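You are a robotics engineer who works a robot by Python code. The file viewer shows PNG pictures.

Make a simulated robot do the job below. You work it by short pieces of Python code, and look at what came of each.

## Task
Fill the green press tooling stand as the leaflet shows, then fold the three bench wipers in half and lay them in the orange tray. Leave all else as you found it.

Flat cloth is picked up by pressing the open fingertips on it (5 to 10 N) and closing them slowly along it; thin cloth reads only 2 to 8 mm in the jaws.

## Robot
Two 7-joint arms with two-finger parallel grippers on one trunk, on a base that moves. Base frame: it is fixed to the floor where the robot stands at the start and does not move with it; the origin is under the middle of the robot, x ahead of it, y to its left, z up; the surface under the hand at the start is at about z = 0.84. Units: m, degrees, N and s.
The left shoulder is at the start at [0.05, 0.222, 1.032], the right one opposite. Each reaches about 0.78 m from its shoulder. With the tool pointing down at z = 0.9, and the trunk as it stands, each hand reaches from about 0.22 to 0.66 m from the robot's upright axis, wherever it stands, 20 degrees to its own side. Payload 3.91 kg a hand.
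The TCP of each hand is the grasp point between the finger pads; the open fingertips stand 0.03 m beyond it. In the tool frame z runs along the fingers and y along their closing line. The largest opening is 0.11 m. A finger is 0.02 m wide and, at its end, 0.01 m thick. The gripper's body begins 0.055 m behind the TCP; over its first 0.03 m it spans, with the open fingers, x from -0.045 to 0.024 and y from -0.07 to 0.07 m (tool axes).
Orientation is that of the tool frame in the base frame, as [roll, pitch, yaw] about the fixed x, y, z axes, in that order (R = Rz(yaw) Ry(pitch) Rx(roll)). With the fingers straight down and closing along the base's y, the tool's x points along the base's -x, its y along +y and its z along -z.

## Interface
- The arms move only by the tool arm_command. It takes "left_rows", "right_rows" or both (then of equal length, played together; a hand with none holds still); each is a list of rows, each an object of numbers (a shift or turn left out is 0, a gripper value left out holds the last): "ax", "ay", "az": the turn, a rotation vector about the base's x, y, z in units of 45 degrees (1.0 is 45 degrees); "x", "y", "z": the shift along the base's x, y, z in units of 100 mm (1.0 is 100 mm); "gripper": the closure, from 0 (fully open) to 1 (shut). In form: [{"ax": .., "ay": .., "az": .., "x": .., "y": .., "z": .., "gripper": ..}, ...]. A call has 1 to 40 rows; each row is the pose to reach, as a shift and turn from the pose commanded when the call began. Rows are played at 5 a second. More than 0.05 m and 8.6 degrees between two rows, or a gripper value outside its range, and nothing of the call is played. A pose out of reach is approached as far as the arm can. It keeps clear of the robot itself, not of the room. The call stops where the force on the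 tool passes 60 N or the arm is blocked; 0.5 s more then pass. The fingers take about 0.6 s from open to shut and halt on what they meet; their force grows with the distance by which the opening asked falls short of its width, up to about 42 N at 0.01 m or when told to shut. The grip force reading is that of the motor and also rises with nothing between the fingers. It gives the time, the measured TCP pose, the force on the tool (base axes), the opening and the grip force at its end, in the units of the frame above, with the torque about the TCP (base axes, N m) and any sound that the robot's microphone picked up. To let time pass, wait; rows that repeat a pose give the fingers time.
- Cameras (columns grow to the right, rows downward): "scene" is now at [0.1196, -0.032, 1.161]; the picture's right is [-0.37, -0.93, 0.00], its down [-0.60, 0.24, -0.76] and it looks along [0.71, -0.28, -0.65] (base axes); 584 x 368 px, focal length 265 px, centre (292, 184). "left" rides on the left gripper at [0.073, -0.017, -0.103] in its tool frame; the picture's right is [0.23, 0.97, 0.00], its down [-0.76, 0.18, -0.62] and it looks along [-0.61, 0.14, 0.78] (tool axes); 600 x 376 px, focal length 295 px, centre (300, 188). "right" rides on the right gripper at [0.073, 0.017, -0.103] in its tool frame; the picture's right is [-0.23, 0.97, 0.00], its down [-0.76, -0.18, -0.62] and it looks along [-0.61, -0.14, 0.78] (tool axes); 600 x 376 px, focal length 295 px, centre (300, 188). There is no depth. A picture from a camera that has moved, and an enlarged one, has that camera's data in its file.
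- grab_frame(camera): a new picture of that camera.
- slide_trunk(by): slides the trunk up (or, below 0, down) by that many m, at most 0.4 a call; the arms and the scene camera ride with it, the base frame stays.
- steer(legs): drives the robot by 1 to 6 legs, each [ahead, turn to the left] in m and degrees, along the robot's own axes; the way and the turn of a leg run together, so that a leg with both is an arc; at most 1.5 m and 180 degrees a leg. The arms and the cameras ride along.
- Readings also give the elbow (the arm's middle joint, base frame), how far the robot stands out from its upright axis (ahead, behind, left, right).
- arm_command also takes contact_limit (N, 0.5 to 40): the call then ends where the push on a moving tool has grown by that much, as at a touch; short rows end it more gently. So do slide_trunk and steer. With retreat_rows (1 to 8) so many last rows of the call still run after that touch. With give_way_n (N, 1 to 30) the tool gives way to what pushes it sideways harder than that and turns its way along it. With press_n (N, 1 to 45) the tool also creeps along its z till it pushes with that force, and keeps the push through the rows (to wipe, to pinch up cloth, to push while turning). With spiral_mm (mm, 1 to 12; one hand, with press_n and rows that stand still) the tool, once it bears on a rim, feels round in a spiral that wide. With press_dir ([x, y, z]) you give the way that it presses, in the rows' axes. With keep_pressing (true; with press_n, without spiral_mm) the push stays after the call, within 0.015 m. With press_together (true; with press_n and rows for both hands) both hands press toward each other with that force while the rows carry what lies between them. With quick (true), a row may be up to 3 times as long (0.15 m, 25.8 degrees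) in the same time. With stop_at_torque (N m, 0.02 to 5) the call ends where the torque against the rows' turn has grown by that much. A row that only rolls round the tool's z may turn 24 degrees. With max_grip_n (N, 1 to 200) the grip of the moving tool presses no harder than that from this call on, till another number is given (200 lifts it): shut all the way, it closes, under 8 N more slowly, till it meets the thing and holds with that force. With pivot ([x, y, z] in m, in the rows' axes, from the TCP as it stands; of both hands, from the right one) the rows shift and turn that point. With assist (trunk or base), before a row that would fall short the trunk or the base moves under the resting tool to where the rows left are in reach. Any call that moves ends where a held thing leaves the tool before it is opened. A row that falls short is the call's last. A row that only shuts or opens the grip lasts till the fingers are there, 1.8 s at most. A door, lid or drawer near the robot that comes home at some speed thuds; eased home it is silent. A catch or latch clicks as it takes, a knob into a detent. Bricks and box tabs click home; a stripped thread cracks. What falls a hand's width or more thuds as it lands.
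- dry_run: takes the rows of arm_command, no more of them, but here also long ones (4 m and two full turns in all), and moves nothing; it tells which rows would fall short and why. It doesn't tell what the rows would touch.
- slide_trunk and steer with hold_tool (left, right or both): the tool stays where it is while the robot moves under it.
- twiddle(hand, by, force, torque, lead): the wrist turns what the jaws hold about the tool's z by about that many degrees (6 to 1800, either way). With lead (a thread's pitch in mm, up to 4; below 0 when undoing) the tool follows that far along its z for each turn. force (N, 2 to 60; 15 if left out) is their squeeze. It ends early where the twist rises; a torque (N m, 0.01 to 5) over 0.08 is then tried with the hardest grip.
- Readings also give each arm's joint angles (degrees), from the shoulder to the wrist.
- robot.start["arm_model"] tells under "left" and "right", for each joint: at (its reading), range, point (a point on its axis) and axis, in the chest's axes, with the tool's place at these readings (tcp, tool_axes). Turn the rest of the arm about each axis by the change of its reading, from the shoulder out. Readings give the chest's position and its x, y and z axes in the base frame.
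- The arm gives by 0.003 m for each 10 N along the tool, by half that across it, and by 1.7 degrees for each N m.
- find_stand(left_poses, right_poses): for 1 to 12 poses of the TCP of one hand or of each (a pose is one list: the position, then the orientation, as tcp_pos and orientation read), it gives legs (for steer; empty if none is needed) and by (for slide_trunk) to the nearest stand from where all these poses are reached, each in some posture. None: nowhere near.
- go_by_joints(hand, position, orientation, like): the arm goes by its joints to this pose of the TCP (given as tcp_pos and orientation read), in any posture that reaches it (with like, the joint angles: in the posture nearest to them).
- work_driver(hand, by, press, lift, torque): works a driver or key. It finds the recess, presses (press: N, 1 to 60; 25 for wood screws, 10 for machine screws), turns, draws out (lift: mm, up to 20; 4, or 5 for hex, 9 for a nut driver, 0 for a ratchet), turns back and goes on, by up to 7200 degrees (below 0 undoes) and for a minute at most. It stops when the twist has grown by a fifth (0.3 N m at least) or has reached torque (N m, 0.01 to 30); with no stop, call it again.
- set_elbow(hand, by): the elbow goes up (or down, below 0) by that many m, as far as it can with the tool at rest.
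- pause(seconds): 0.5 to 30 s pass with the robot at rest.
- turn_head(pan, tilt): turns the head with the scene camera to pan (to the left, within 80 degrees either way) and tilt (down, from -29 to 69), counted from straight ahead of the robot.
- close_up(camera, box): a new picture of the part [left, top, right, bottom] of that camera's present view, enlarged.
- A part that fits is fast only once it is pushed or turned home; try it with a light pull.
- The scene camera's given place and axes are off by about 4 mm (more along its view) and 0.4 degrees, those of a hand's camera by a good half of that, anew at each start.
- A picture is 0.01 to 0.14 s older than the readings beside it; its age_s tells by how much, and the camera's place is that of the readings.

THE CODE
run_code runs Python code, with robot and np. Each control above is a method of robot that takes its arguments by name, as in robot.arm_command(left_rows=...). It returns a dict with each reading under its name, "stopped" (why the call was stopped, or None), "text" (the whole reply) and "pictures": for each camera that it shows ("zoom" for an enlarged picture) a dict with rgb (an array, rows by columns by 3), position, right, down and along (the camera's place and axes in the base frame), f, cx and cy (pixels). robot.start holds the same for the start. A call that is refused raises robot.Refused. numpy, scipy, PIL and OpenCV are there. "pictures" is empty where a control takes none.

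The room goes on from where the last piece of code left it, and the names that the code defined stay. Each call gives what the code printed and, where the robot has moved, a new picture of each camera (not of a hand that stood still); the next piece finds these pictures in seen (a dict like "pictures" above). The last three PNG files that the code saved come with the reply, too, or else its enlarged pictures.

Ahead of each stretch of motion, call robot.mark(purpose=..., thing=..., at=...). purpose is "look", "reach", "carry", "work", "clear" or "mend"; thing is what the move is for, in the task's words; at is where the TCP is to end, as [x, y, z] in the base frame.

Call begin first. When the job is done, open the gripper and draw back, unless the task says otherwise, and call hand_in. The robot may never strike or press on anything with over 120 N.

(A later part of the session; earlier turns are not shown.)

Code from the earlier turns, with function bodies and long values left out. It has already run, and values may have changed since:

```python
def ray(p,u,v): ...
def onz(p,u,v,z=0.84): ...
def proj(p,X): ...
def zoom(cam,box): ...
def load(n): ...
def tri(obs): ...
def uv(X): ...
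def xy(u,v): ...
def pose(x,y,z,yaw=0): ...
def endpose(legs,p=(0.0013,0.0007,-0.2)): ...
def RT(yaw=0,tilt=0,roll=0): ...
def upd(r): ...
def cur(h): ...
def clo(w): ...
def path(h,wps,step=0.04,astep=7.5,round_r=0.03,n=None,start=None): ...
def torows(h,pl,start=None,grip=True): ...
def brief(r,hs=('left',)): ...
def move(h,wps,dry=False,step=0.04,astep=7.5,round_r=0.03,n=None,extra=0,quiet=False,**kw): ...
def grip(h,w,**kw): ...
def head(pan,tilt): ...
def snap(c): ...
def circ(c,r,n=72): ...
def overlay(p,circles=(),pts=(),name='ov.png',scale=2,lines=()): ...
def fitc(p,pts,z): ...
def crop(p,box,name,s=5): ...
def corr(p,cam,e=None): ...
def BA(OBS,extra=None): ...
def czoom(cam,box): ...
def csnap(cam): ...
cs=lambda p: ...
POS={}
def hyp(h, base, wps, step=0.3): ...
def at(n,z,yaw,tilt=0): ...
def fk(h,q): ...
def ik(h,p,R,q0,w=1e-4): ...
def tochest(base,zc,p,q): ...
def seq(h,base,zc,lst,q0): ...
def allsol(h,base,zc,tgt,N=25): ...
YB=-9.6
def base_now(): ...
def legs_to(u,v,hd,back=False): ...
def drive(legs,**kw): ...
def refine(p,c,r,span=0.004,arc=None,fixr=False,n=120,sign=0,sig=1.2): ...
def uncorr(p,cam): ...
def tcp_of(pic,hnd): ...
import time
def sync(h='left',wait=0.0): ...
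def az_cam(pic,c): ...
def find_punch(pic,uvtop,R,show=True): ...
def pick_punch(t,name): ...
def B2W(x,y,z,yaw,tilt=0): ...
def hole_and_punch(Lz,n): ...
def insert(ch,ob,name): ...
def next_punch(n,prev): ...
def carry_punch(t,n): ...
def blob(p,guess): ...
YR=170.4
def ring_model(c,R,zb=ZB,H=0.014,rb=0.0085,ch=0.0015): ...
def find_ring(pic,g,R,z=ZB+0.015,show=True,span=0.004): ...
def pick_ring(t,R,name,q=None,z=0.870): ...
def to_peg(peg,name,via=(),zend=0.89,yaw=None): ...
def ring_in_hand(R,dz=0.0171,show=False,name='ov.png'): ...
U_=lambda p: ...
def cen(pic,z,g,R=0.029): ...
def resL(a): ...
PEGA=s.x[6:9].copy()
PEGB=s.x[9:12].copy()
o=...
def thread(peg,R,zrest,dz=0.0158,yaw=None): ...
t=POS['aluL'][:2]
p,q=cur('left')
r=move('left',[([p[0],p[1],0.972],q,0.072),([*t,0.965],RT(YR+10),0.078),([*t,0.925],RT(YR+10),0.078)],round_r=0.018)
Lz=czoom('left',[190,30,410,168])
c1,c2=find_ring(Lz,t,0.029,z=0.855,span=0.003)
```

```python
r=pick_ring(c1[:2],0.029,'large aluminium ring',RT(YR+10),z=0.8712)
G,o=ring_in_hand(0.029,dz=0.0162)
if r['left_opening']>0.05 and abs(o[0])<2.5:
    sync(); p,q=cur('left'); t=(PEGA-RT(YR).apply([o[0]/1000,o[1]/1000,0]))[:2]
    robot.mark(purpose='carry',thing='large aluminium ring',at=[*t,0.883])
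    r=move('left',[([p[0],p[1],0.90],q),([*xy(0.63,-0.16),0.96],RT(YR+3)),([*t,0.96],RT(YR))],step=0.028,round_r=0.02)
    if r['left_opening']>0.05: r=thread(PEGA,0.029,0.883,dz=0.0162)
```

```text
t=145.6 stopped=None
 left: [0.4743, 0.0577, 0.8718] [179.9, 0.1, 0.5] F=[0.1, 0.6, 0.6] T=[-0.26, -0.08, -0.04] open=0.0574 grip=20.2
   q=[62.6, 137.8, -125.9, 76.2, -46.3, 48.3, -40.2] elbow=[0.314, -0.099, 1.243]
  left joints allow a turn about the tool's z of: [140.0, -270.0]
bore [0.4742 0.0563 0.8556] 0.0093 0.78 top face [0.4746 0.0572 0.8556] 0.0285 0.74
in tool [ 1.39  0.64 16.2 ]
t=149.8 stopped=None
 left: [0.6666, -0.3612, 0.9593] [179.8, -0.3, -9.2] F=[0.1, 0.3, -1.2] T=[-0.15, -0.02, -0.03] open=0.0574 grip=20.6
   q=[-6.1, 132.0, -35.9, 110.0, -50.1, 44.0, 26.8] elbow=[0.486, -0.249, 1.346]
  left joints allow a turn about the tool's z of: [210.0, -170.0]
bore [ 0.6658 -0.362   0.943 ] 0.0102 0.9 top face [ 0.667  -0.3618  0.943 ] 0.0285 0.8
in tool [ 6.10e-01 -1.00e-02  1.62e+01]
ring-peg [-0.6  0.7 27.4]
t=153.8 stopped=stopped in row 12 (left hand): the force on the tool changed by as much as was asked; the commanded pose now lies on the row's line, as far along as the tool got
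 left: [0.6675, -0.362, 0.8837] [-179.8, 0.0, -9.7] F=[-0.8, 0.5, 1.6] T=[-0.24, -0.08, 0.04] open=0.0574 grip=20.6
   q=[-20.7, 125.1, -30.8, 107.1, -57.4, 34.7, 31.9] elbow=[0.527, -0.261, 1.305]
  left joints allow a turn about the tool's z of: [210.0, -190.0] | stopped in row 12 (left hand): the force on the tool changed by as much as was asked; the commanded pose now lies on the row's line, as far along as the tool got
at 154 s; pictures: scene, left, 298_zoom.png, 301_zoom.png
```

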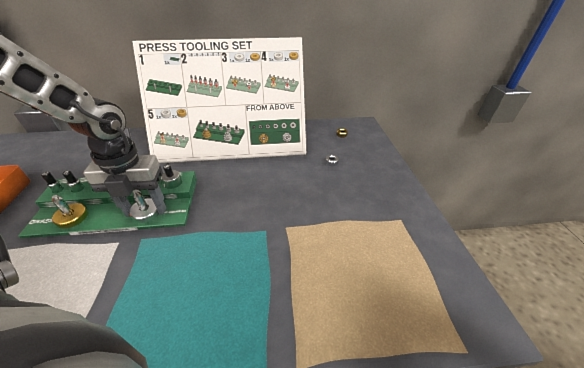

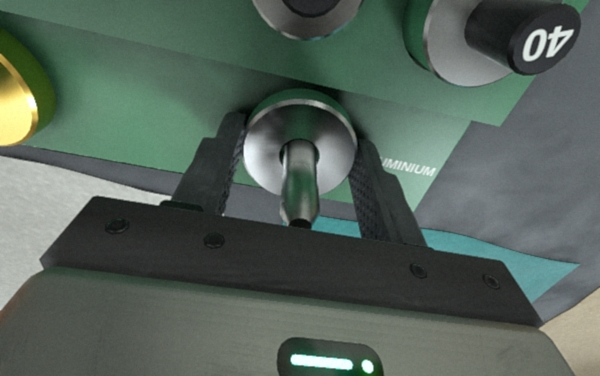

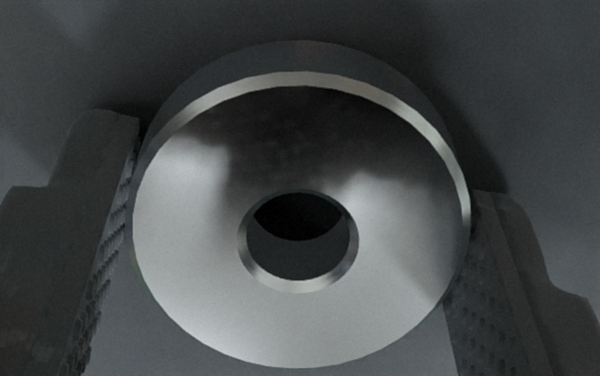

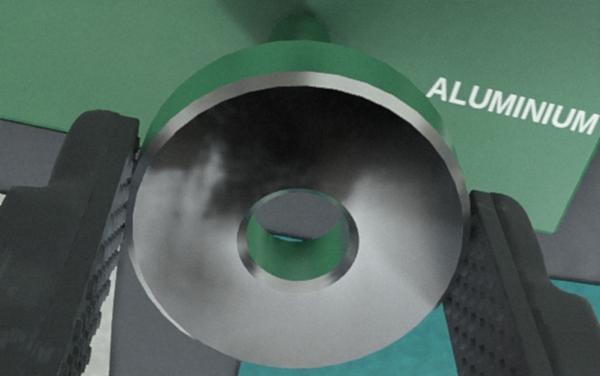

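```python
sync(); p,q=cur('left')
robot.mark(purpose='clear',thing='large aluminium ring',at=[p[0],p[1],0.985])
grip('left',0.072); sync()
r=move('left',[([p[0],p[1],0.985],q,0.068)],step=0.035)
for n in('brM','aluM'): POS[n]=POS[n]+np.array([-0.004,0.002,0.002])
robot.mark(purpose='reach',thing='medium aluminium ring',at=[*POS['aluM'][:2],0.871])
lg=legs_to(0.195,0.2,-74,back=True); print(lg)
r=drive(lg)
```

```text
t=154.4 stopped=None
 left: [0.6675, -0.362, 0.8837] [-179.8, 0.0, -9.7] F=[-0.7, 0.6, 1.2] T=[-0.19, -0.08, 0.03] open=0.0726 grip=0.1
   q=[-20.7, 125.0, -30.8, 107.1, -57.4, 34.7, 31.9] elbow=[0.527, -0.261, 1.305]
  left joints allow a turn about the tool's z of: [210.0, -190.0]
t=155.6 stopped=None
 left: [0.6666, -0.3617, 0.9853] [-179.8, -0.1, -9.7] F=[0.5, 1.0, 0.3] T=[-0.22, 0.02, 0.12] open=0.0695 grip=0.0
   q=[-2.6, 134.0, -35.5, 109.7, -48.5, 48.5, 25.4] elbow=[0.474, -0.246, 1.356]
  left joints allow a turn about the tool's z of: [210.0, -160.0]
[[0, -54.91761068536971], [-0.6801777529325408, 0], [0, 16.717610685369664]]
t=165.1 stopped=stopped in leg 3: the robot was blocked (the scanner: something stands in the base's way); the commanded pose is now the measured one
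 left: [0.7288, -0.1645, 0.9851] [-179.8, 0.1, -57.4] F=[0.2, -0.8, 0.5] T=[0.07, -0.02, 0.06] open=0.0695 grip=0.0
   q=[-2.8, 133.9, -35.3, 109.6, -48.4, 48.7, 25.4] elbow=[0.685, 0.056, 1.356]
 right: [-0.1182, -0.1788, 1.0408] [-179.9, 0.1, 86.9] F=[0.9, 0.2, -0.3] T=[0.11, 0.17, 0.02] open=0.1098 grip=0.0
   q=[-15.6, 118.2, 15.4, 118.3, 113.3, -75.8, 33.1] elbow=[-0.242, 0.074, 1.294]
  stops so far: 1 | stopped in leg 3: the robot was blocked (the scanner: something stands in the base's way); the commanded pose is now the measured one
base [  0.217   0.19  -83.5  ] [0.4, 0.29, 0.58, 0.56]
at 165 s; pictures: scene, right, left
```

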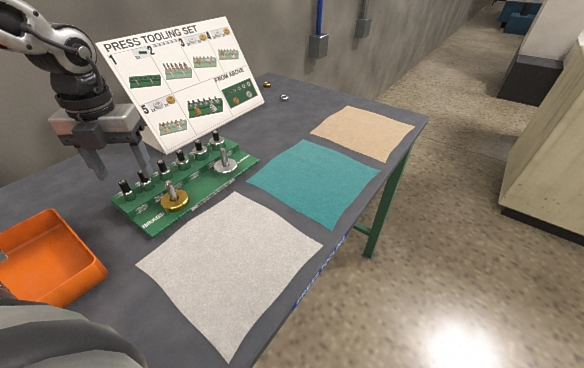

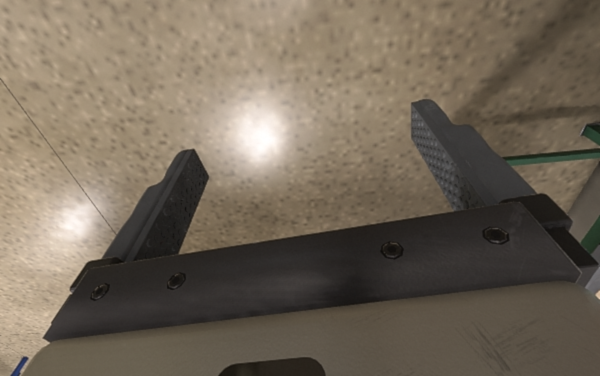

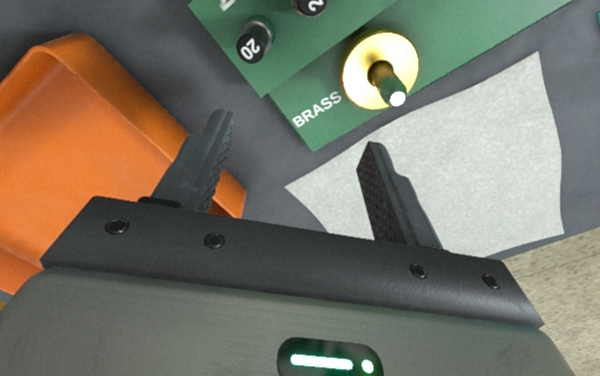

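```python
sync(); t=POS['aluM'][:2]; q=RT(YR-15)
w=[([*t,0.975],q,0.066),([*t,0.925],q,0.066)]
rr=move('left',w+[([*t,0.871],q),([*t,0.96],q),([*PEGA[:2],0.96],RT(YR))],dry=True)
if 'every row' in rr['text']:
    r=move('left',w,round_r=0.025)
    time.sleep(0.2)
    Lz=czoom('left',[190,30,410,168]); overlay(Lz,ring_model(t,0.023,zb=0.84,H=0.015))
```

```text
29 rows: every row is in reach
t=167.9 stopped=None
 left: [0.9822, 0.0997, 0.9245] [180.0, -0.2, -24.9] F=[0.3, -0.3, 0.6] T=[-0.12, 0.1, 0.14] open=0.0665 grip=0.1
   q=[36.2, 118.8, -101.5, 63.2, -31.6, 56.5, -9.3] elbow=[0.738, 0.157, 1.258]
  left joints allow a turn about the tool's z of: [170.0, -210.0] | stops so far: 1
at 168 s; pictures: scene, left, ov.png
```

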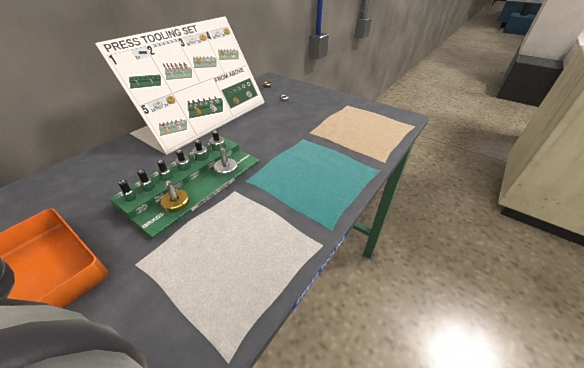

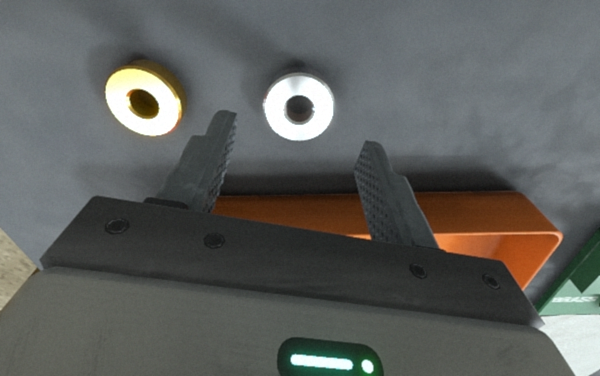

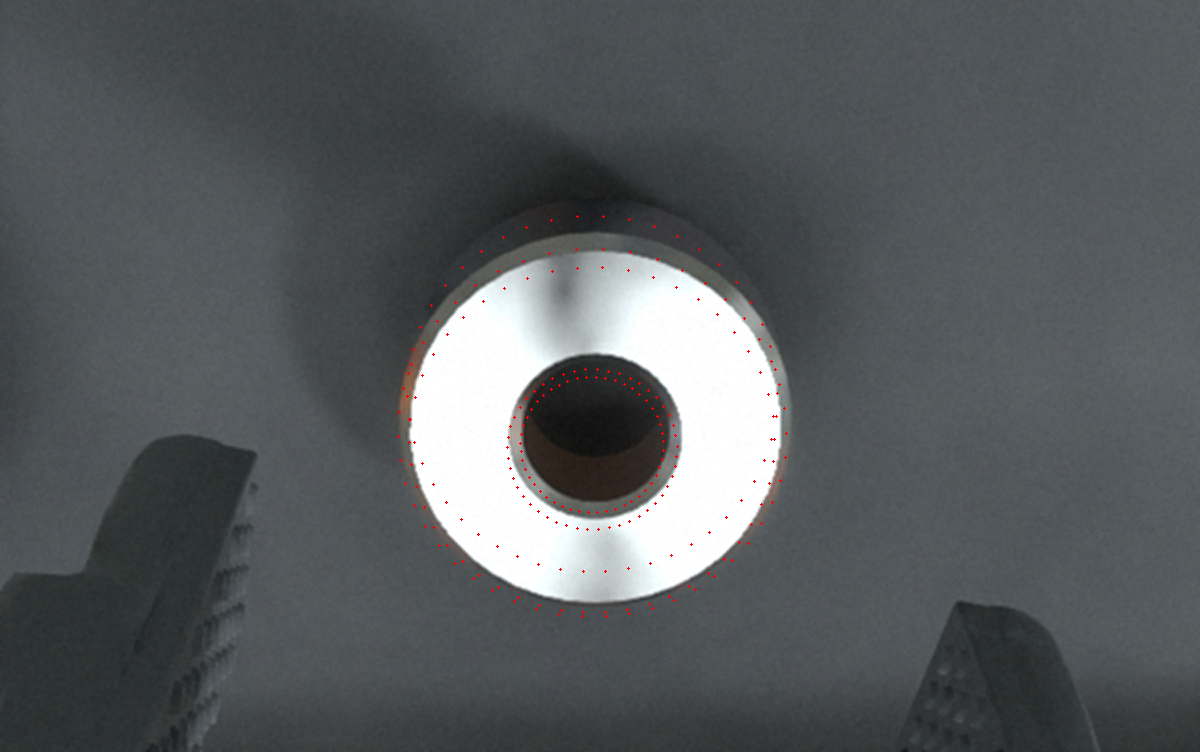

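```python
c1,c2=find_ring(Lz,t,0.023,z=0.855,span=0.003,show=False)
Lb=czoom('left',[85,45,225,150]); b1,b2=find_ring(Lb,onz(Lb,*proj(Lb,onz(csnap('left'),143,103,0.855)),0.855),0.023,z=0.855,span=0.002,show=False); POS['brM']=b1; print(uv(b1))
LT=csnap('left')
r=pick_ring(c1[:2],0.023,'medium aluminium ring',RT(YR-15),z=0.8715)
G,o=ring_in_hand(0.023,dz=0.0165)
if r['left_opening']>0.04 and abs(o[0])<2.5:
    sync(); p,q=cur('left'); t=(PEGA-RT(YR).apply([o[0]/1000,o[1]/1000,0]))[:2]
    robot.mark(purpose='carry',thing='medium aluminium ring',at=[*t,0.898])
    r=move('left',[([p[0],p[1],0.955],q),([*xy(0.72,0.02),0.968],RT(YR-5)),([*t,0.964],RT(YR))],step=0.03,round_r=0.025)
    if r['left_opening']>0.04: r=thread(PEGA,0.023,0.898,dz=0.0165)
```

```text
bore [0.9822 0.0989 0.855 ] 0.0102 1.0 top face [0.9822 0.0989 0.855 ] 0.0217 0.98
bore [1.0063 0.1946 0.855 ] 0.0102 0.97 top face [1.0062 0.1945 0.855 ] 0.0217 1.0
[0.96 0.36]
t=170.1 stopped=None
 left: [0.9834, 0.0992, 0.8722] [-180.0, -0.1, -24.4] F=[0.7, 0.2, 0.7] T=[-0.31, 0.04, -0.06] open=0.0448 grip=19.9
   q=[40.6, 112.1, -110.0, 59.6, -28.1, 51.8, -11.0] elbow=[0.75, 0.145, 1.226]
  left joints allow a turn about the tool's z of: [170.0, -210.0] | stops so far: 1
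bore [0.9826 0.0985 0.8557] 0.0102 0.95 top face [0.9829 0.0983 0.8557] 0.0217 0.86
in tool [ 0.85 -0.12 16.5 ]
t=175.4 stopped=None
 left: [0.6665, -0.3622, 0.963] [179.8, 0.0, -9.8] F=[0.3, 1.1, -0.3] T=[-0.4, 0.26, -0.06] open=0.0448 grip=19.8
   q=[-51.6, 138.0, 12.4, 71.5, -41.3, 60.2, 79.2] elbow=[0.649, -0.104, 1.282]
  left joints allow a turn about the tool's z of: [260.0, -100.0] | stops so far: 1
bore [ 0.6667 -0.3628  0.9465] 0.0102 0.78 top face [ 0.6661 -0.363   0.9465] 0.0217 0.72
in tool [ 1.64 -0.38 16.5 ]
ring-peg [ 0.3 -0.2 30.9]
t=178.9 stopped=stopped in row 10 (left hand): the force on the tool changed by as much as was asked; the commanded pose now lies on the row's line, as far along as the tool got
 left: [0.6673, -0.3619, 0.9001] [179.8, 0.0, -9.3] F=[0.2, 0.7, 1.0] T=[-0.25, 0.23, -0.03] open=0.0448 grip=19.9
   q=[-60.9, 138.2, 13.5, 69.8, -40.5, 52.9, 78.9] elbow=[0.647, -0.122, 1.251]
  left joints allow a turn about the tool's z of: [250.0, -100.0] | stops so far: 1 | stopped in row 10 (left hand): the force on the tool changed by as much as was asked; the commanded pose now lies on the row's line, as far along as the tool got
at 179 s; pictures: scene, left, 316_zoom.png, 322_zoom.png, 325_zoom.png
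```

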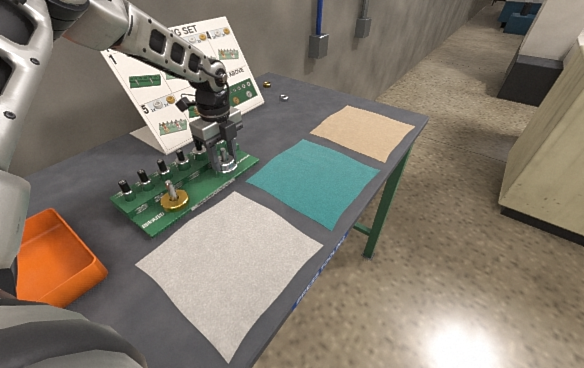

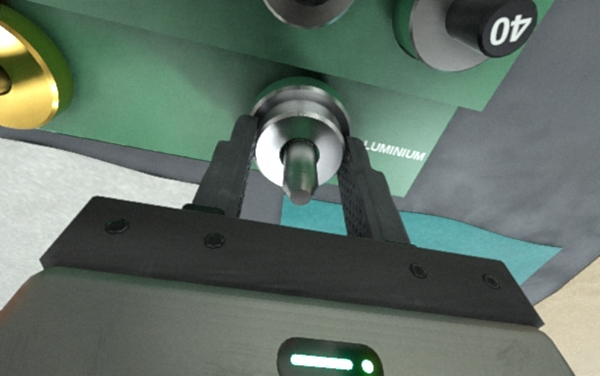

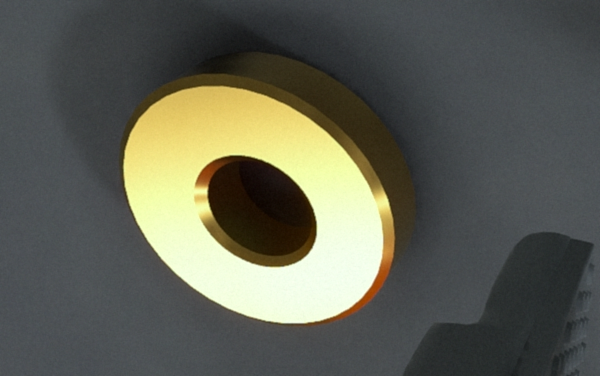

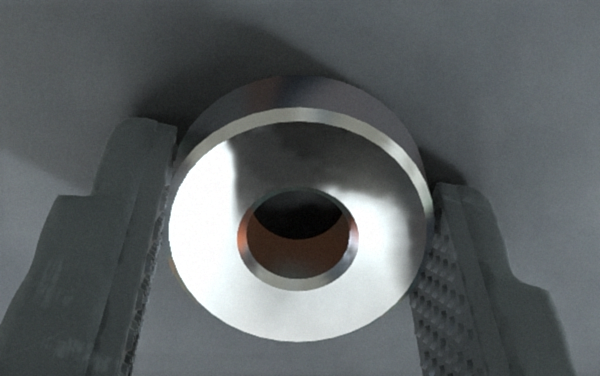

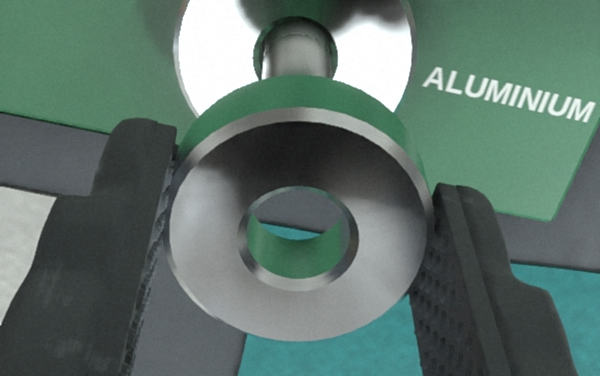

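```python
sync(); p,q0=cur('left'); t=POS['brM'][:2]; q=RT(YR-5)
w=[([p[0],p[1],0.97],q0,0.06),([*t,0.97],q,0.064),([*t,0.915],q,0.064)]
rr=move('left',w+[([*t,0.8715],q),([*t,0.96],q),([*PEGB[:2],0.96],RT(YR)),([*PEGB[:2],0.9],RT(YR))],dry=True)
if 'every row' in rr['text']:
    robot.mark(purpose='clear',thing='medium aluminium ring',at=[p[0],p[1],0.97])
    grip('left',0.06); sync()
    robot.mark(purpose='reach',thing='medium brass ring',at=[*t,0.8715])
    r=move('left',w,round_r=0.02)
    time.sleep(0.2)
    Lz=czoom('left',[190,40,410,178]); c1,c2=find_ring(Lz,t,0.023,z=0.8555,span=0.003); print(c1[:2]-t)
```

```text
39 rows: every row is in reach
t=179.5 stopped=None
 left: [0.6674, -0.3618, 0.899] [179.8, 0.0, -9.3] F=[0.9, 0.2, -0.4] T=[-0.28, 0.29, -0.05] open=0.0597 grip=0.1
   q=[-61.1, 138.2, 13.5, 69.7, -40.5, 52.8, 78.9] elbow=[0.647, -0.123, 1.25]
  left joints allow a turn about the tool's z of: [250.0, -100.0] | stops so far: 1
t=184.2 stopped=None
 left: [1.0074, 0.1947, 0.9151] [-179.7, 0.1, -14.8] F=[-0.1, 0.6, 0.9] T=[-0.18, -0.01, -0.07] open=0.0627 grip=0.0
   q=[61.6, 118.8, -120.7, 45.7, -37.1, 65.4, -11.4] elbow=[0.739, 0.197, 1.211]
  left joints allow a turn about the tool's z of: [170.0, -200.0] | stops so far: 1
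bore [1.0068 0.1939 0.8555] 0.0102 1.0 top face [1.0068 0.1939 0.8555] 0.0216 0.99
[ 0.00046802 -0.00066983]
at 184 s; pictures: scene, left, ov.png
```

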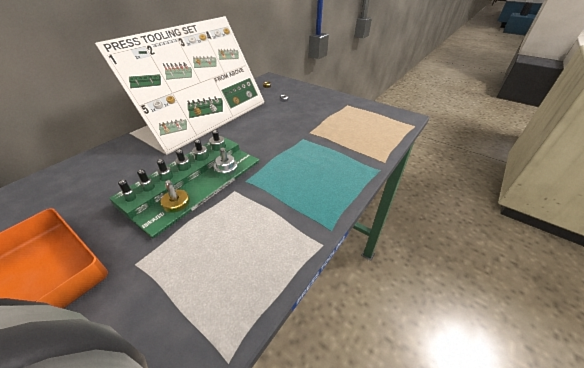

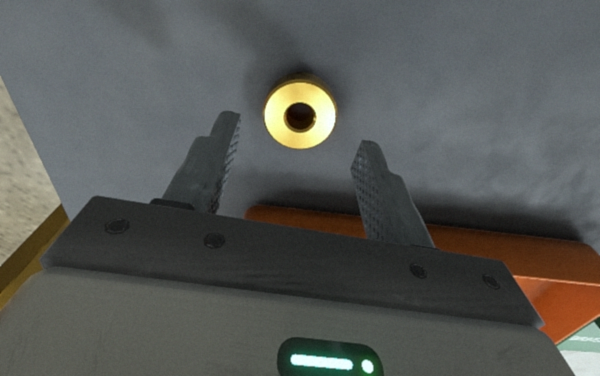

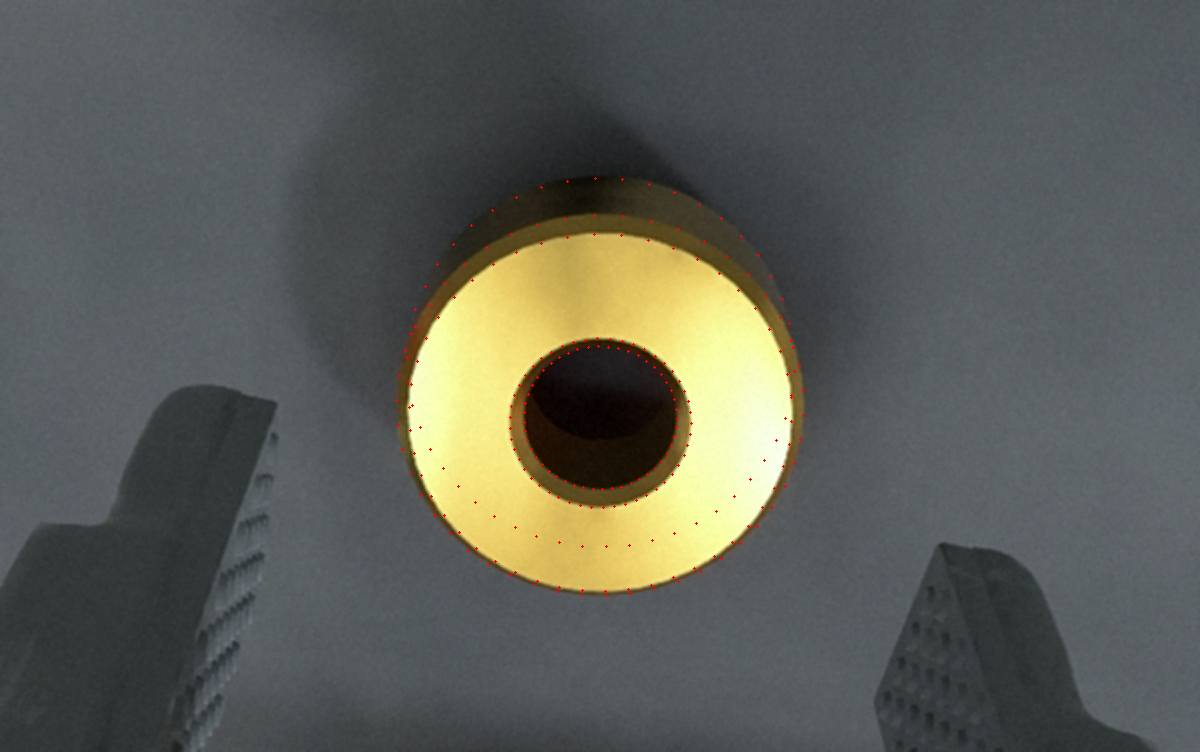

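```python
sync(); t=c1[:2]
move('left',[([*t,0.8718],q,0.062)],step=0.018,quiet=True); r=grip('left',0.0)
G,o=ring_in_hand(0.023,dz=0.0163)
if r['left_opening']>0.04 and abs(o[0])<2.5:
    sync(); p,q=cur('left'); t=(PEGB-RT(YR).apply([o[0]/1000,o[1]/1000,0]))[:2]
    robot.mark(purpose='carry',thing='medium brass ring',at=[*t,0.9])
    r=move('left',[([p[0],p[1],0.955],q),([*xy(0.75,0.05),0.966],RT(YR-2)),([*t,0.962],RT(YR))],step=0.03,round_r=0.025)
    if r['left_opening']>0.04: r=thread(PEGB,0.023,0.9,dz=0.0163)
```

```text
t=186.5 stopped=None
 left: [1.0088, 0.1944, 0.8721] [179.8, 0.0, -14.4] F=[0.4, 1.1, -0.3] T=[-0.44, 0.16, -0.03] open=0.0456 grip=20.9
   q=[72.7, 115.2, -132.6, 40.9, -35.6, 62.9, -12.9] elbow=[0.745, 0.191, 1.179]
  left joints allow a turn about the tool's z of: [160.0, -200.0] | stops so far: 1
bore [1.0071 0.1938 0.8558] 0.0102 1.0 top face [1.007  0.1938 0.8558] 0.0214 0.69
in tool [-0.19 -0.11 16.3 ]
t=191.4 stopped=None
 left: [0.6925, -0.2138, 0.9621] [179.9, -0.4, -9.9] F=[0.8, 1.7, -1.6] T=[-0.2, 0.0, -0.01] open=0.0456 grip=20.5
   q=[-18.2, 134.0, -20.9, 106.6, -48.3, 45.3, 81.0] elbow=[0.678, 0.001, 1.345]
  left joints allow a turn about the tool's z of: [270.0, -110.0] | stops so far: 1
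bore [ 0.6911 -0.2143  0.9458] 0.0102 0.99 top face [ 0.6929 -0.2145  0.9458] 0.0219 0.55
in tool [-0.1  -0.11 16.3 ]
ring-peg [-0.4  0.3 30.1]
t=194.8 stopped=stopped in row 10 (left hand): the force on the tool changed by as much as was asked; the commanded pose now lies on the row's line, as far along as the tool got
 left: [0.6933, -0.2142, 0.9004] [180.0, 0.3, -9.5] F=[-0.5, -0.2, -1.6] T=[0.05, 0.11, 0.01] open=0.0456 grip=20.7
   q=[-30.2, 130.3, -17.5, 104.3, -51.3, 37.4, 83.1] elbow=[0.688, -0.029, 1.312]
  left joints allow a turn about the tool's z of: [270.0, -110.0] | stops so far: 1 | stopped in row 10 (left hand): the force on the tool changed by as much as was asked; the commanded pose now lies on the row's line, as far along as the tool got
at 195 s; pictures: scene, left, 339_zoom.png, 342_zoom.png
```

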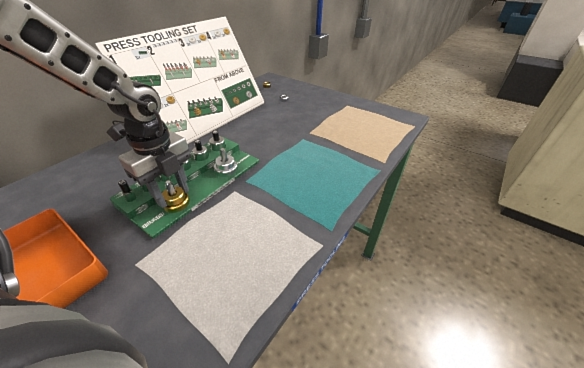

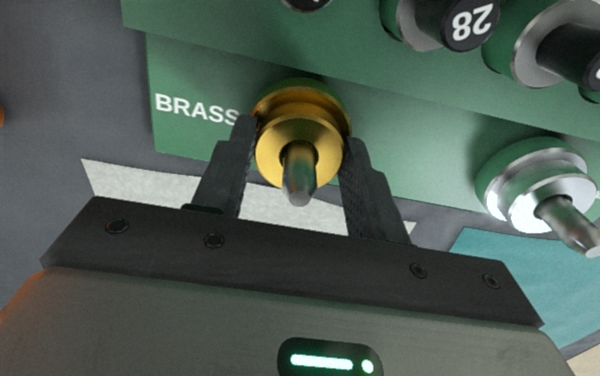

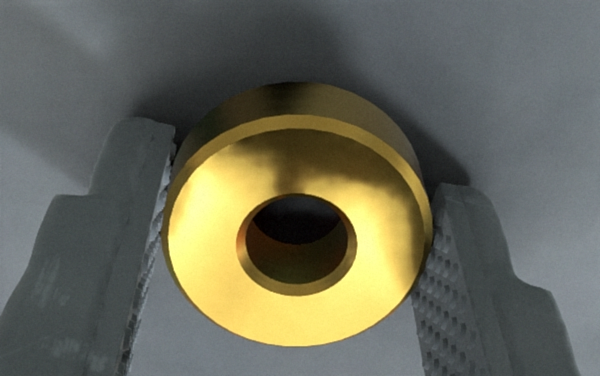

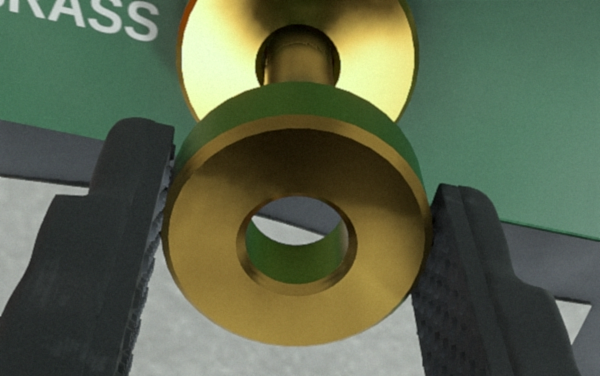

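```python
sync(); p,q=cur('left')
robot.mark(purpose='clear',thing='medium brass ring',at=[p[0],p[1],0.985])
grip('left',0.06); sync()
r=move('left',[([p[0],p[1],0.985],q,0.056)],step=0.035)
robot.mark(purpose='reach',thing='small brass ring',at=[*POS['brS'][:2],0.873])
lg=legs_to(0.198,-0.475,-90)[:2]; print(lg)
r=drive(lg)
```

```text
t=195.3 stopped=None
 left: [0.6934, -0.2144, 0.9004] [180.0, 0.3, -9.5] F=[-0.3, -0.4, 0.1] T=[0.1, 0.07, 0.01] open=0.0597 grip=0.0
   q=[-30.3, 130.3, -17.5, 104.2, -51.3, 37.4, 83.1] elbow=[0.688, -0.03, 1.312]
  left joints allow a turn about the tool's z of: [270.0, -110.0] | stops so far: 1
t=196.6 stopped=None
 left: [0.6931, -0.2133, 0.9848] [179.9, 0.3, -9.5] F=[1.7, 0.0, -1.0] T=[-0.21, 0.08, -0.04] open=0.0566 grip=0.0
   q=[-13.8, 133.5, -21.0, 106.1, -47.9, 50.1, 80.7] elbow=[0.681, 0.017, 1.349]
  left joints allow a turn about the tool's z of: [270.0, -100.0] | stops so far: 1
[[0, -8.143613859153675], [0.6656440225904615, 0]]
t=201.0 stopped=None
 left: [0.5022, -0.9382, 0.9852] [-180.0, 0.3, -17.8] F=[0.3, 0.4, -0.2] T=[-0.09, 0.13, 0.05] open=0.0566 grip=0.1
   q=[-13.9, 133.4, -20.8, 105.9, -47.8, 50.3, 80.6] elbow=[0.523, -0.709, 1.349]
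 right: [-0.2959, -0.786, 1.0407] [-179.9, 0.1, 78.6] F=[1.3, -0.1, 0.1] T=[0.1, 0.12, -0.04] open=0.1098 grip=0.1
   q=[-15.6, 118.2, 15.3, 118.4, 113.2, -75.6, 33.1] elbow=[-0.3819, -0.518, 1.294]
  stops so far: 1
base [  0.194  -0.48  -91.8  ] [0.4, 0.29, 0.57, 0.56]
at 201 s; pictures: scene, right, left
```

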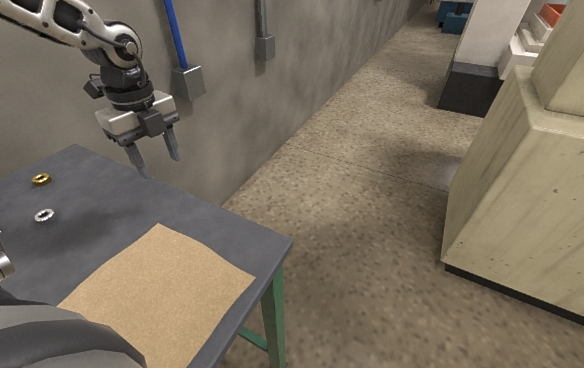

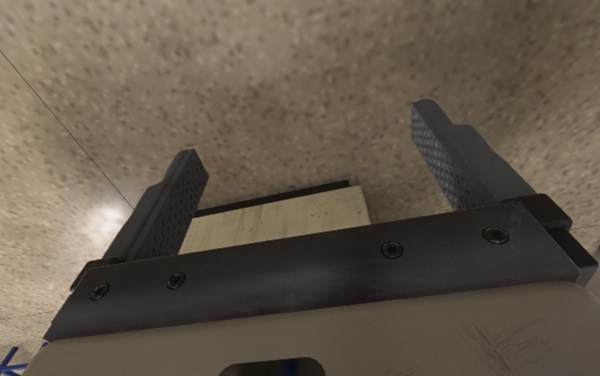

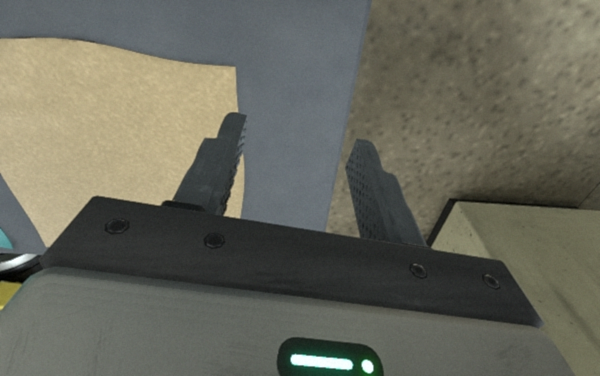

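```python
Sb=czoom('scene',[10,160,110,230])
sync(); t=POS['brS'][:2]+[-0.003,0]; TS=18; qS=RT(162+YB,-TS); zd=qS.apply([0,0,1])
def tcp_for(c,zc,q): return np.array([c[0],c[1],zc])-0.0265*q.apply([0,0,1])
g=tcp_for(t,0.8485,qS); print(g,uv(g),zd)
w=[(g+[-0.06,0.0,0.09],qS,0.054),(g+[0,0,0.05],qS,0.054)]
rr=move('left',w+[(g,qS),(g+[0,0,0.05],qS)],dry=True)
if 'every row' in rr['text']:
    r=move('left',w,round_r=0.03,step=0.035)
    time.sleep(0.2)
    gq=proj(csnap('left'),[*t,0.8555]); print(gq)
    Lz=czoom('left',[gq[0]-90,max(0,gq[1]-56),gq[0]+90,max(0,gq[1]-56)+113]); overlay(Lz,ring_model(t,0.017,zb=0.84,H=0.0155))
```

```text
[ 0.85832877 -0.89950837  0.873703  ] [ 0.996 -0.744] [ 0.27385197 -0.14316635 -0.95105652]
13 rows: every row is in reach
t=204.0 stopped=None
 left: [0.8597, -0.8988, 0.9237] [179.9, -18.1, -27.5] F=[0.4, 0.7, -0.6] T=[-0.42, 0.15, 0.0] open=0.0536 grip=0.1
   q=[-4.5, 96.2, -29.9, 42.2, -66.4, 55.8, 23.0] elbow=[0.607, -0.678, 1.18]
  left joints allow a turn about the tool's z of: [190.0, -150.0] | stops so far: 1
[295.13809846 132.07713139]
at 204 s; pictures: scene, left, ov.png
```

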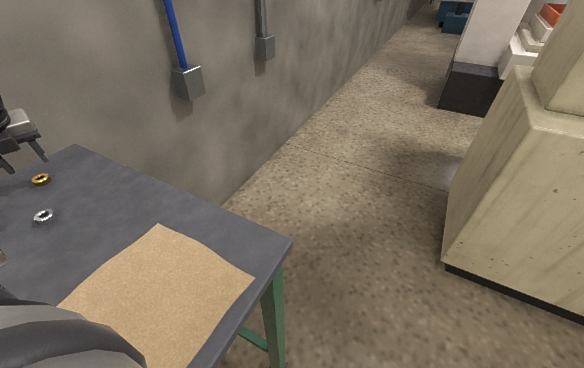

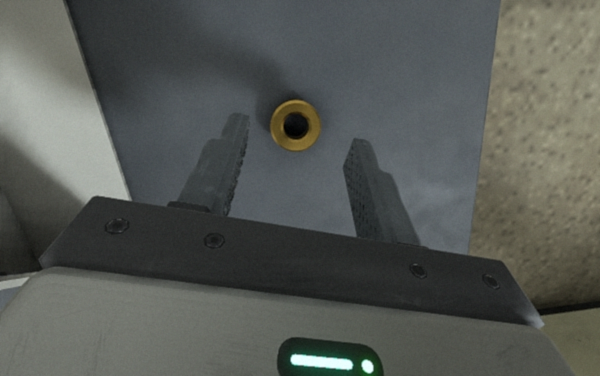

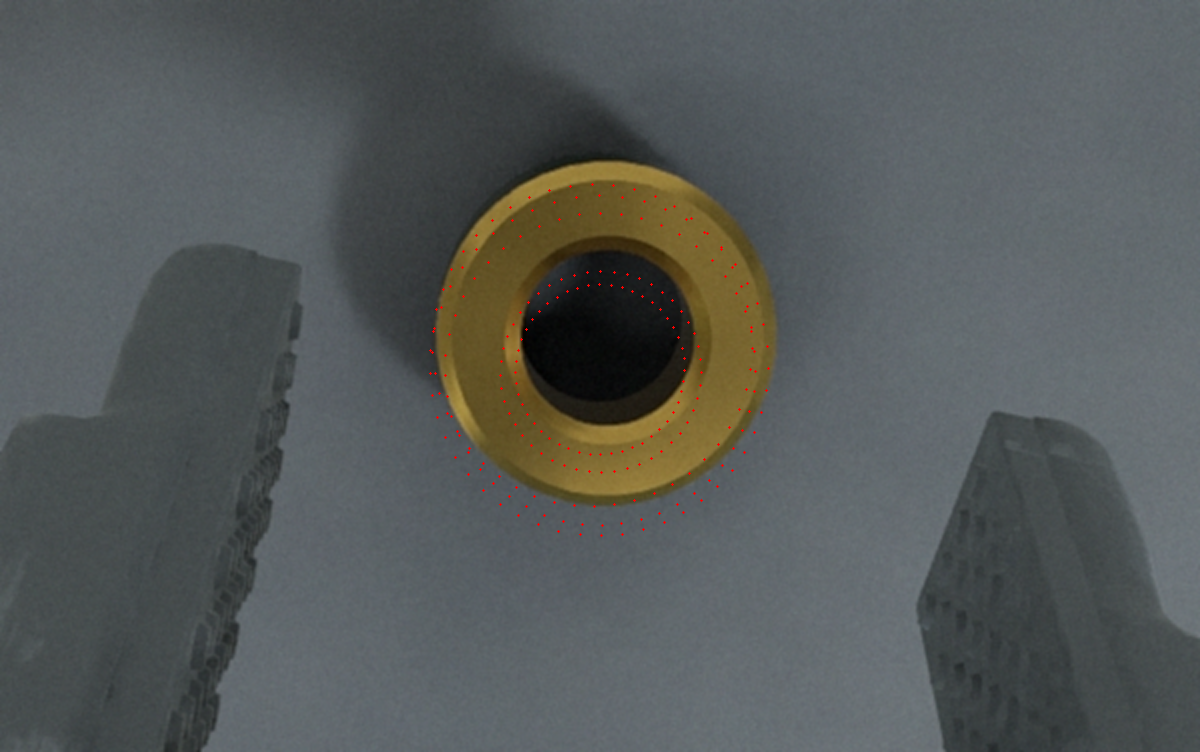

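```python
c1,r1,f1=refine(Lz,onz(Lz,304,168,0.8545),0.0171,span=0.0012); print(c1,r1,f1)
c2,r2,f2=refine(Lz,c1,0.0087,span=0.0008,sign=1); print(c2,r2,f2)
g=tcp_for(c1,0.848,qS); sync()
rr=move('left',[(g,qS,0.05)],dry=True,step=0.018)
if 'every row' in rr['text']:
    move('left',[(g+[0,0,0.02],qS,0.05),(g,qS,0.05)],step=0.018,round_r=0.005); r=grip('left',0.0)
    G=czoom('left',[215,85,385,192]); pp,qq=tcp_of(G,'left')
    c3,r3,f3=refine(G,c1,0.0087,span=0.0015,sign=1); print(c3,r3,f3,qq.inv().apply(c3-pp)); OS=qq.inv().apply(c3-pp)
    overlay(G,ring_model(c3,0.017,zb=0.84,H=0.0158))
```

```text
[ 0.86852117 -0.90483042  0.8545    ] 0.01694979370535872 1.0
[ 0.86842018 -0.90489632  0.8545    ] 0.008618822629371683 1.0
4 rows: every row is in reach
t=205.8 stopped=None
 left: [0.8633, -0.9006, 0.8741] [180.0, -18.1, -27.5] F=[0.7, 0.2, -0.5] T=[-0.24, 0.09, -0.03] open=0.0505 grip=0.0
   q=[6.5, 82.3, -17.9, 34.1, -91.5, 60.3, 21.5] elbow=[0.603, -0.683, 1.116]
  left joints allow a turn about the tool's z of: [190.0, -150.0] | stops so far: 1
t=207.0 stopped=None
 left: [0.8632, -0.9009, 0.8733] [179.9, -18.1, -27.9] F=[1.2, -0.1, -0.6] T=[-0.16, 0.3, -0.13] open=0.0334 grip=19.8
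   q=[6.5, 82.2, -17.9, 34.0, -91.4, 60.2, 20.9] elbow=[0.603, -0.683, 1.116]
  left joints allow a turn about the tool's z of: [190.0, -150.0] | stops so far: 1
[ 0.86866022 -0.90465524  0.8545    ] 0.00867283432703276 0.9916666666666667 [ 0.00177443 -0.00013158  0.020054  ]
at 207 s; pictures: scene, left, ov.png
```

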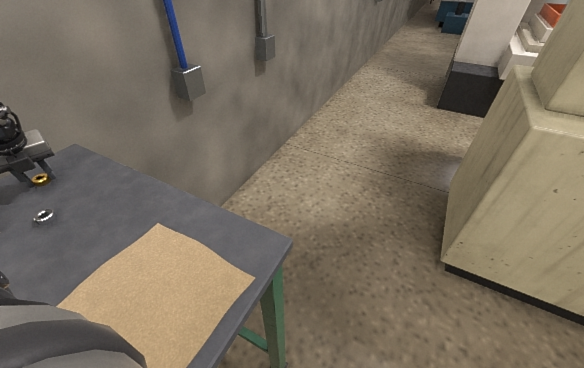

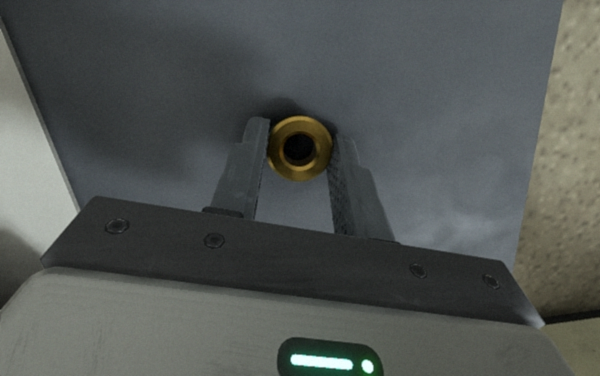

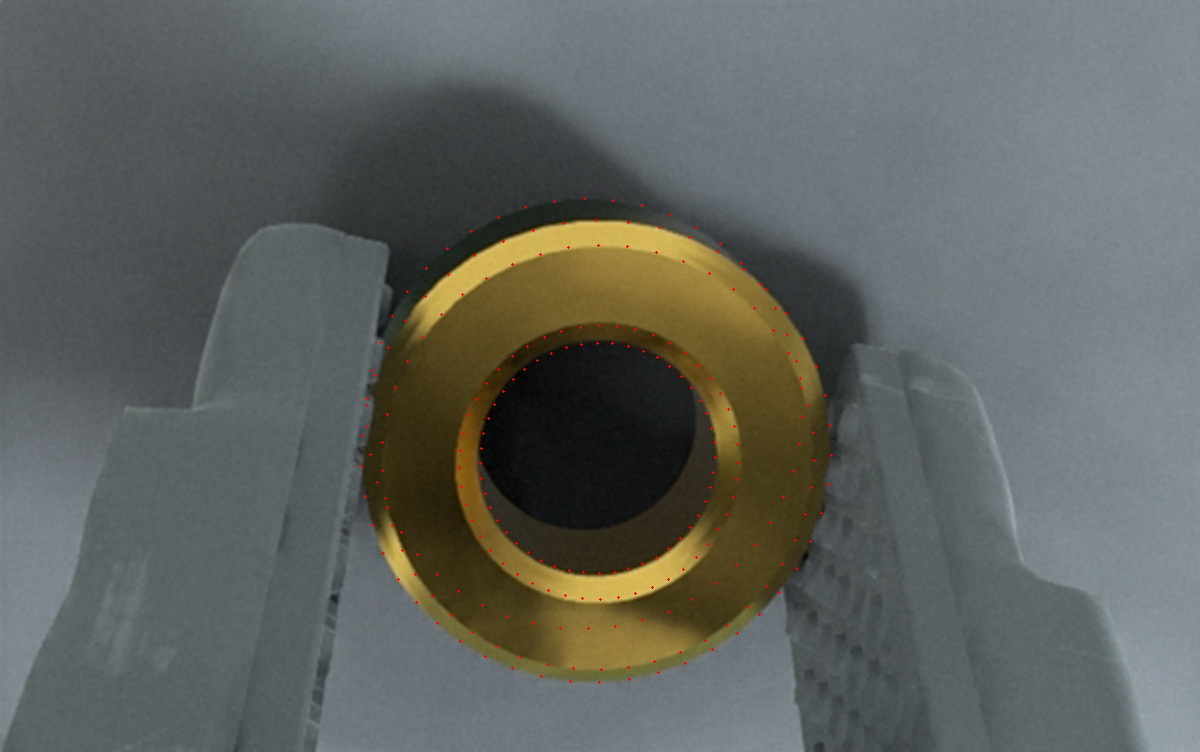

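```python
sync(); p,q=cur('left')
robot.mark(purpose='carry',thing='small brass ring',at=[*PEGB[:2],0.918])
w=[(p+[-0.005,0,0.035],qS),([*xy(0.76,-0.62),0.975],qS)]
rr=move('left',w,dry=True,step=0.03)
r=move('left',w,step=0.03,round_r=0.02)
if r['left_opening']>0.03:
    r=drive([[0,38]])
    r=head(45,42)
```

```text
12 rows: every row is in reach
t=210.3 stopped=None
 left: [0.6473, -0.7377, 0.9757] [-179.9, -18.0, -27.4] F=[-0.7, -0.2, -1.4] T=[-0.26, -0.04, 0.03] open=0.0334 grip=19.7
   q=[24.1, 146.6, -79.6, 127.1, -81.8, 26.4, 65.4] elbow=[0.514, -0.545, 1.379]
  left joints allow a turn about the tool's z of: [240.0, -100.0] | stops so far: 1
t=212.6 stopped=None
 left: [0.6763, -0.3622, 0.9759] [-179.8, -18.0, 10.2] F=[0.2, 1.4, -0.6] T=[-0.4, -0.01, -0.15] open=0.0334 grip=20.4
   q=[24.8, 146.5, -79.6, 126.9, -82.0, 27.2, 65.3] elbow=[0.452, -0.288, 1.376]
 right: [-0.0406, -0.9779, 1.0403] [-179.9, 0.0, 116.3] F=[1.0, 2.0, 0.3] T=[-0.2, 0.18, 0.02] open=0.1098 grip=0.1
   q=[-15.7, 118.2, 15.4, 118.3, 113.2, -75.6, 33.1] elbow=[-0.273, -0.819, 1.294]
  stops so far: 1
base [  0.197  -0.483 -54.2  ] [0.4, 0.29, 0.63, 0.56]
at 214 s; pictures: scene, right, left
```

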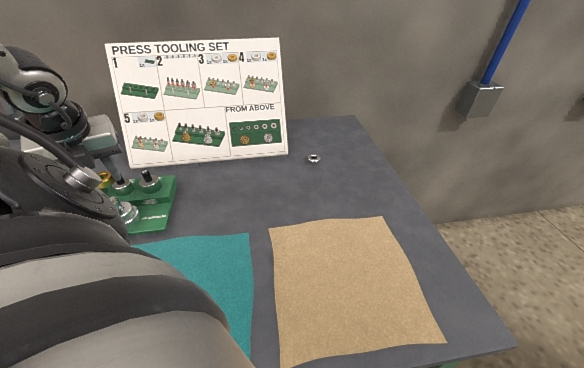

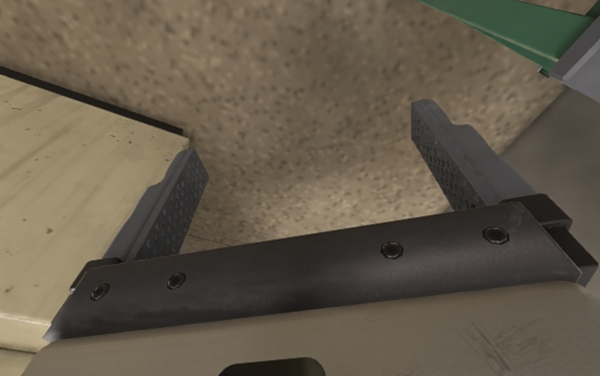

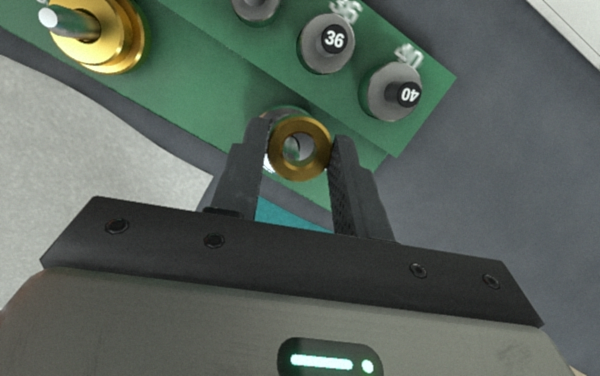

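```python
sync(); qB=RT(195+YB,-TS)
def tcp_ring(peg,zt,q,off): return np.array([peg[0],peg[1],zt])-q.apply(off)
g=tcp_ring(PEGB,0.943,qB,OS); gd=tcp_ring(PEGB,0.893,qB,OS); print(g,gd)
rr=move('left',[(g,qB),(gd,qB)],dry=True,step=0.028)
if 'every row' in rr['text']:
    r=move('left',[(g,qB)],step=0.028)
    time.sleep(0.2)
    G=czoom('left',[215,75,385,182]); pp,qq=tcp_of(G,'left'); cg=pp+qq.apply(OS)
    c3,r3,f3=refine(G,cg,0.017,span=0.001,arc=(az_cam(G,cg)-60,az_cam(G,cg)+60),fixr=True,sign=-1); print((c3-cg)*1000,f3,(cg-PEGB)*1000)
    overlay(G,ring_model(cg,0.017,zb=cg[2]-0.0145,H=0.0158)+[(PEGB,0.0046),([*PEGB[:2],0.884],0.0215)])
```

```text
[ 0.6835825  -0.21552756  0.96152416] [ 0.6835825  -0.21552756  0.91152416]
9 rows: left hand would fall short: row 3, 4, 5, 6 (row 3: joint 2 at its end (1 is at the shoulder); short by 0.021 m and 1.0 degrees; another posture of the arm reaches the last pose; with assist the robot looks for a place from which the rows are in reach)
at 214 s; pictures: scene
```

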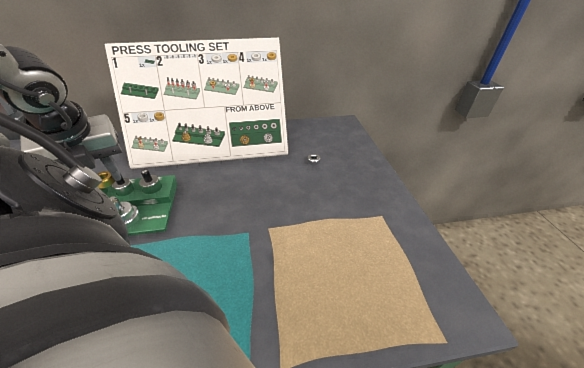

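```python
for yw in (210,225,240,255):
    qB=RT(yw+YB,-TS); g=tcp_ring(PEGB,0.943,qB,OS); gd=tcp_ring(PEGB,0.893,qB,OS); print(yw,end=' ')
    rr=move('left',[(g,qB),(gd,qB)],dry=True,step=0.028)
```

```text
210 8 rows: left hand would fall short: row 3 (row 3: joint 2 at its end (1 is at the shoulder); short by 0.019 m and 1.0 degrees; another posture of the arm reaches the last pose; with assist the robot looks for a place from which the rows are in reach)
225 8 rows: every row is in reach
240 9 rows: every row is in reach
255 11 rows: every row is in reach
at 214 s; pictures: scene
```

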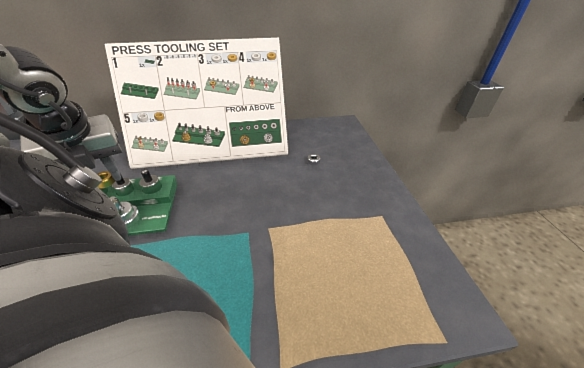

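```python
qB=RT(236+YB,-TS); g=tcp_ring(PEGB,0.943,qB,OS)
r=move('left',[(g,qB)],step=0.024,astep=6)
def small_check(peg,OS):
    time.sleep(0.2)
    G=czoom('left',[215,85,385,192]); pp,qq=tcp_of(G,'left'); cg=pp+qq.apply(OS)
    c3,r3,f3=refine(G,cg,0.017,span=0.001,arc=(az_cam(G,cg)-60,az_cam(G,cg)+60),fixr=True,sign=-1); print('fit-model',((c3-cg)*1000).round(1),f3,'ring-peg',((cg-peg)*1000).round(1))
    overlay(G,ring_model(cg,0.017,zb=cg[2]-0.0145,H=0.0158)[:3]+[(peg,0.0046),([*peg[:2],0.884],0.0215)])
    return cg
cg=small_check(PEGB,OS)
```

```text
t=216.2 stopped=None
 left: [0.6872, -0.2208, 0.9619] [-179.9, -18.0, 46.3] F=[-0.5, 0.1, -1.1] T=[-0.2, -0.22, -0.02] open=0.0334 grip=20.1
   q=[29.4, 143.8, -97.0, 110.2, -70.6, 30.0, 72.7] elbow=[0.454, -0.267, 1.357]
  left joints allow a turn about the tool's z of: [250.0, -210.0] | stops so far: 1
fit-model [-0.2  0.   0. ] 0.8833333333333333 ring-peg [-0.  -1.4 27.5]
at 216 s; pictures: scene, left, ov.png
```

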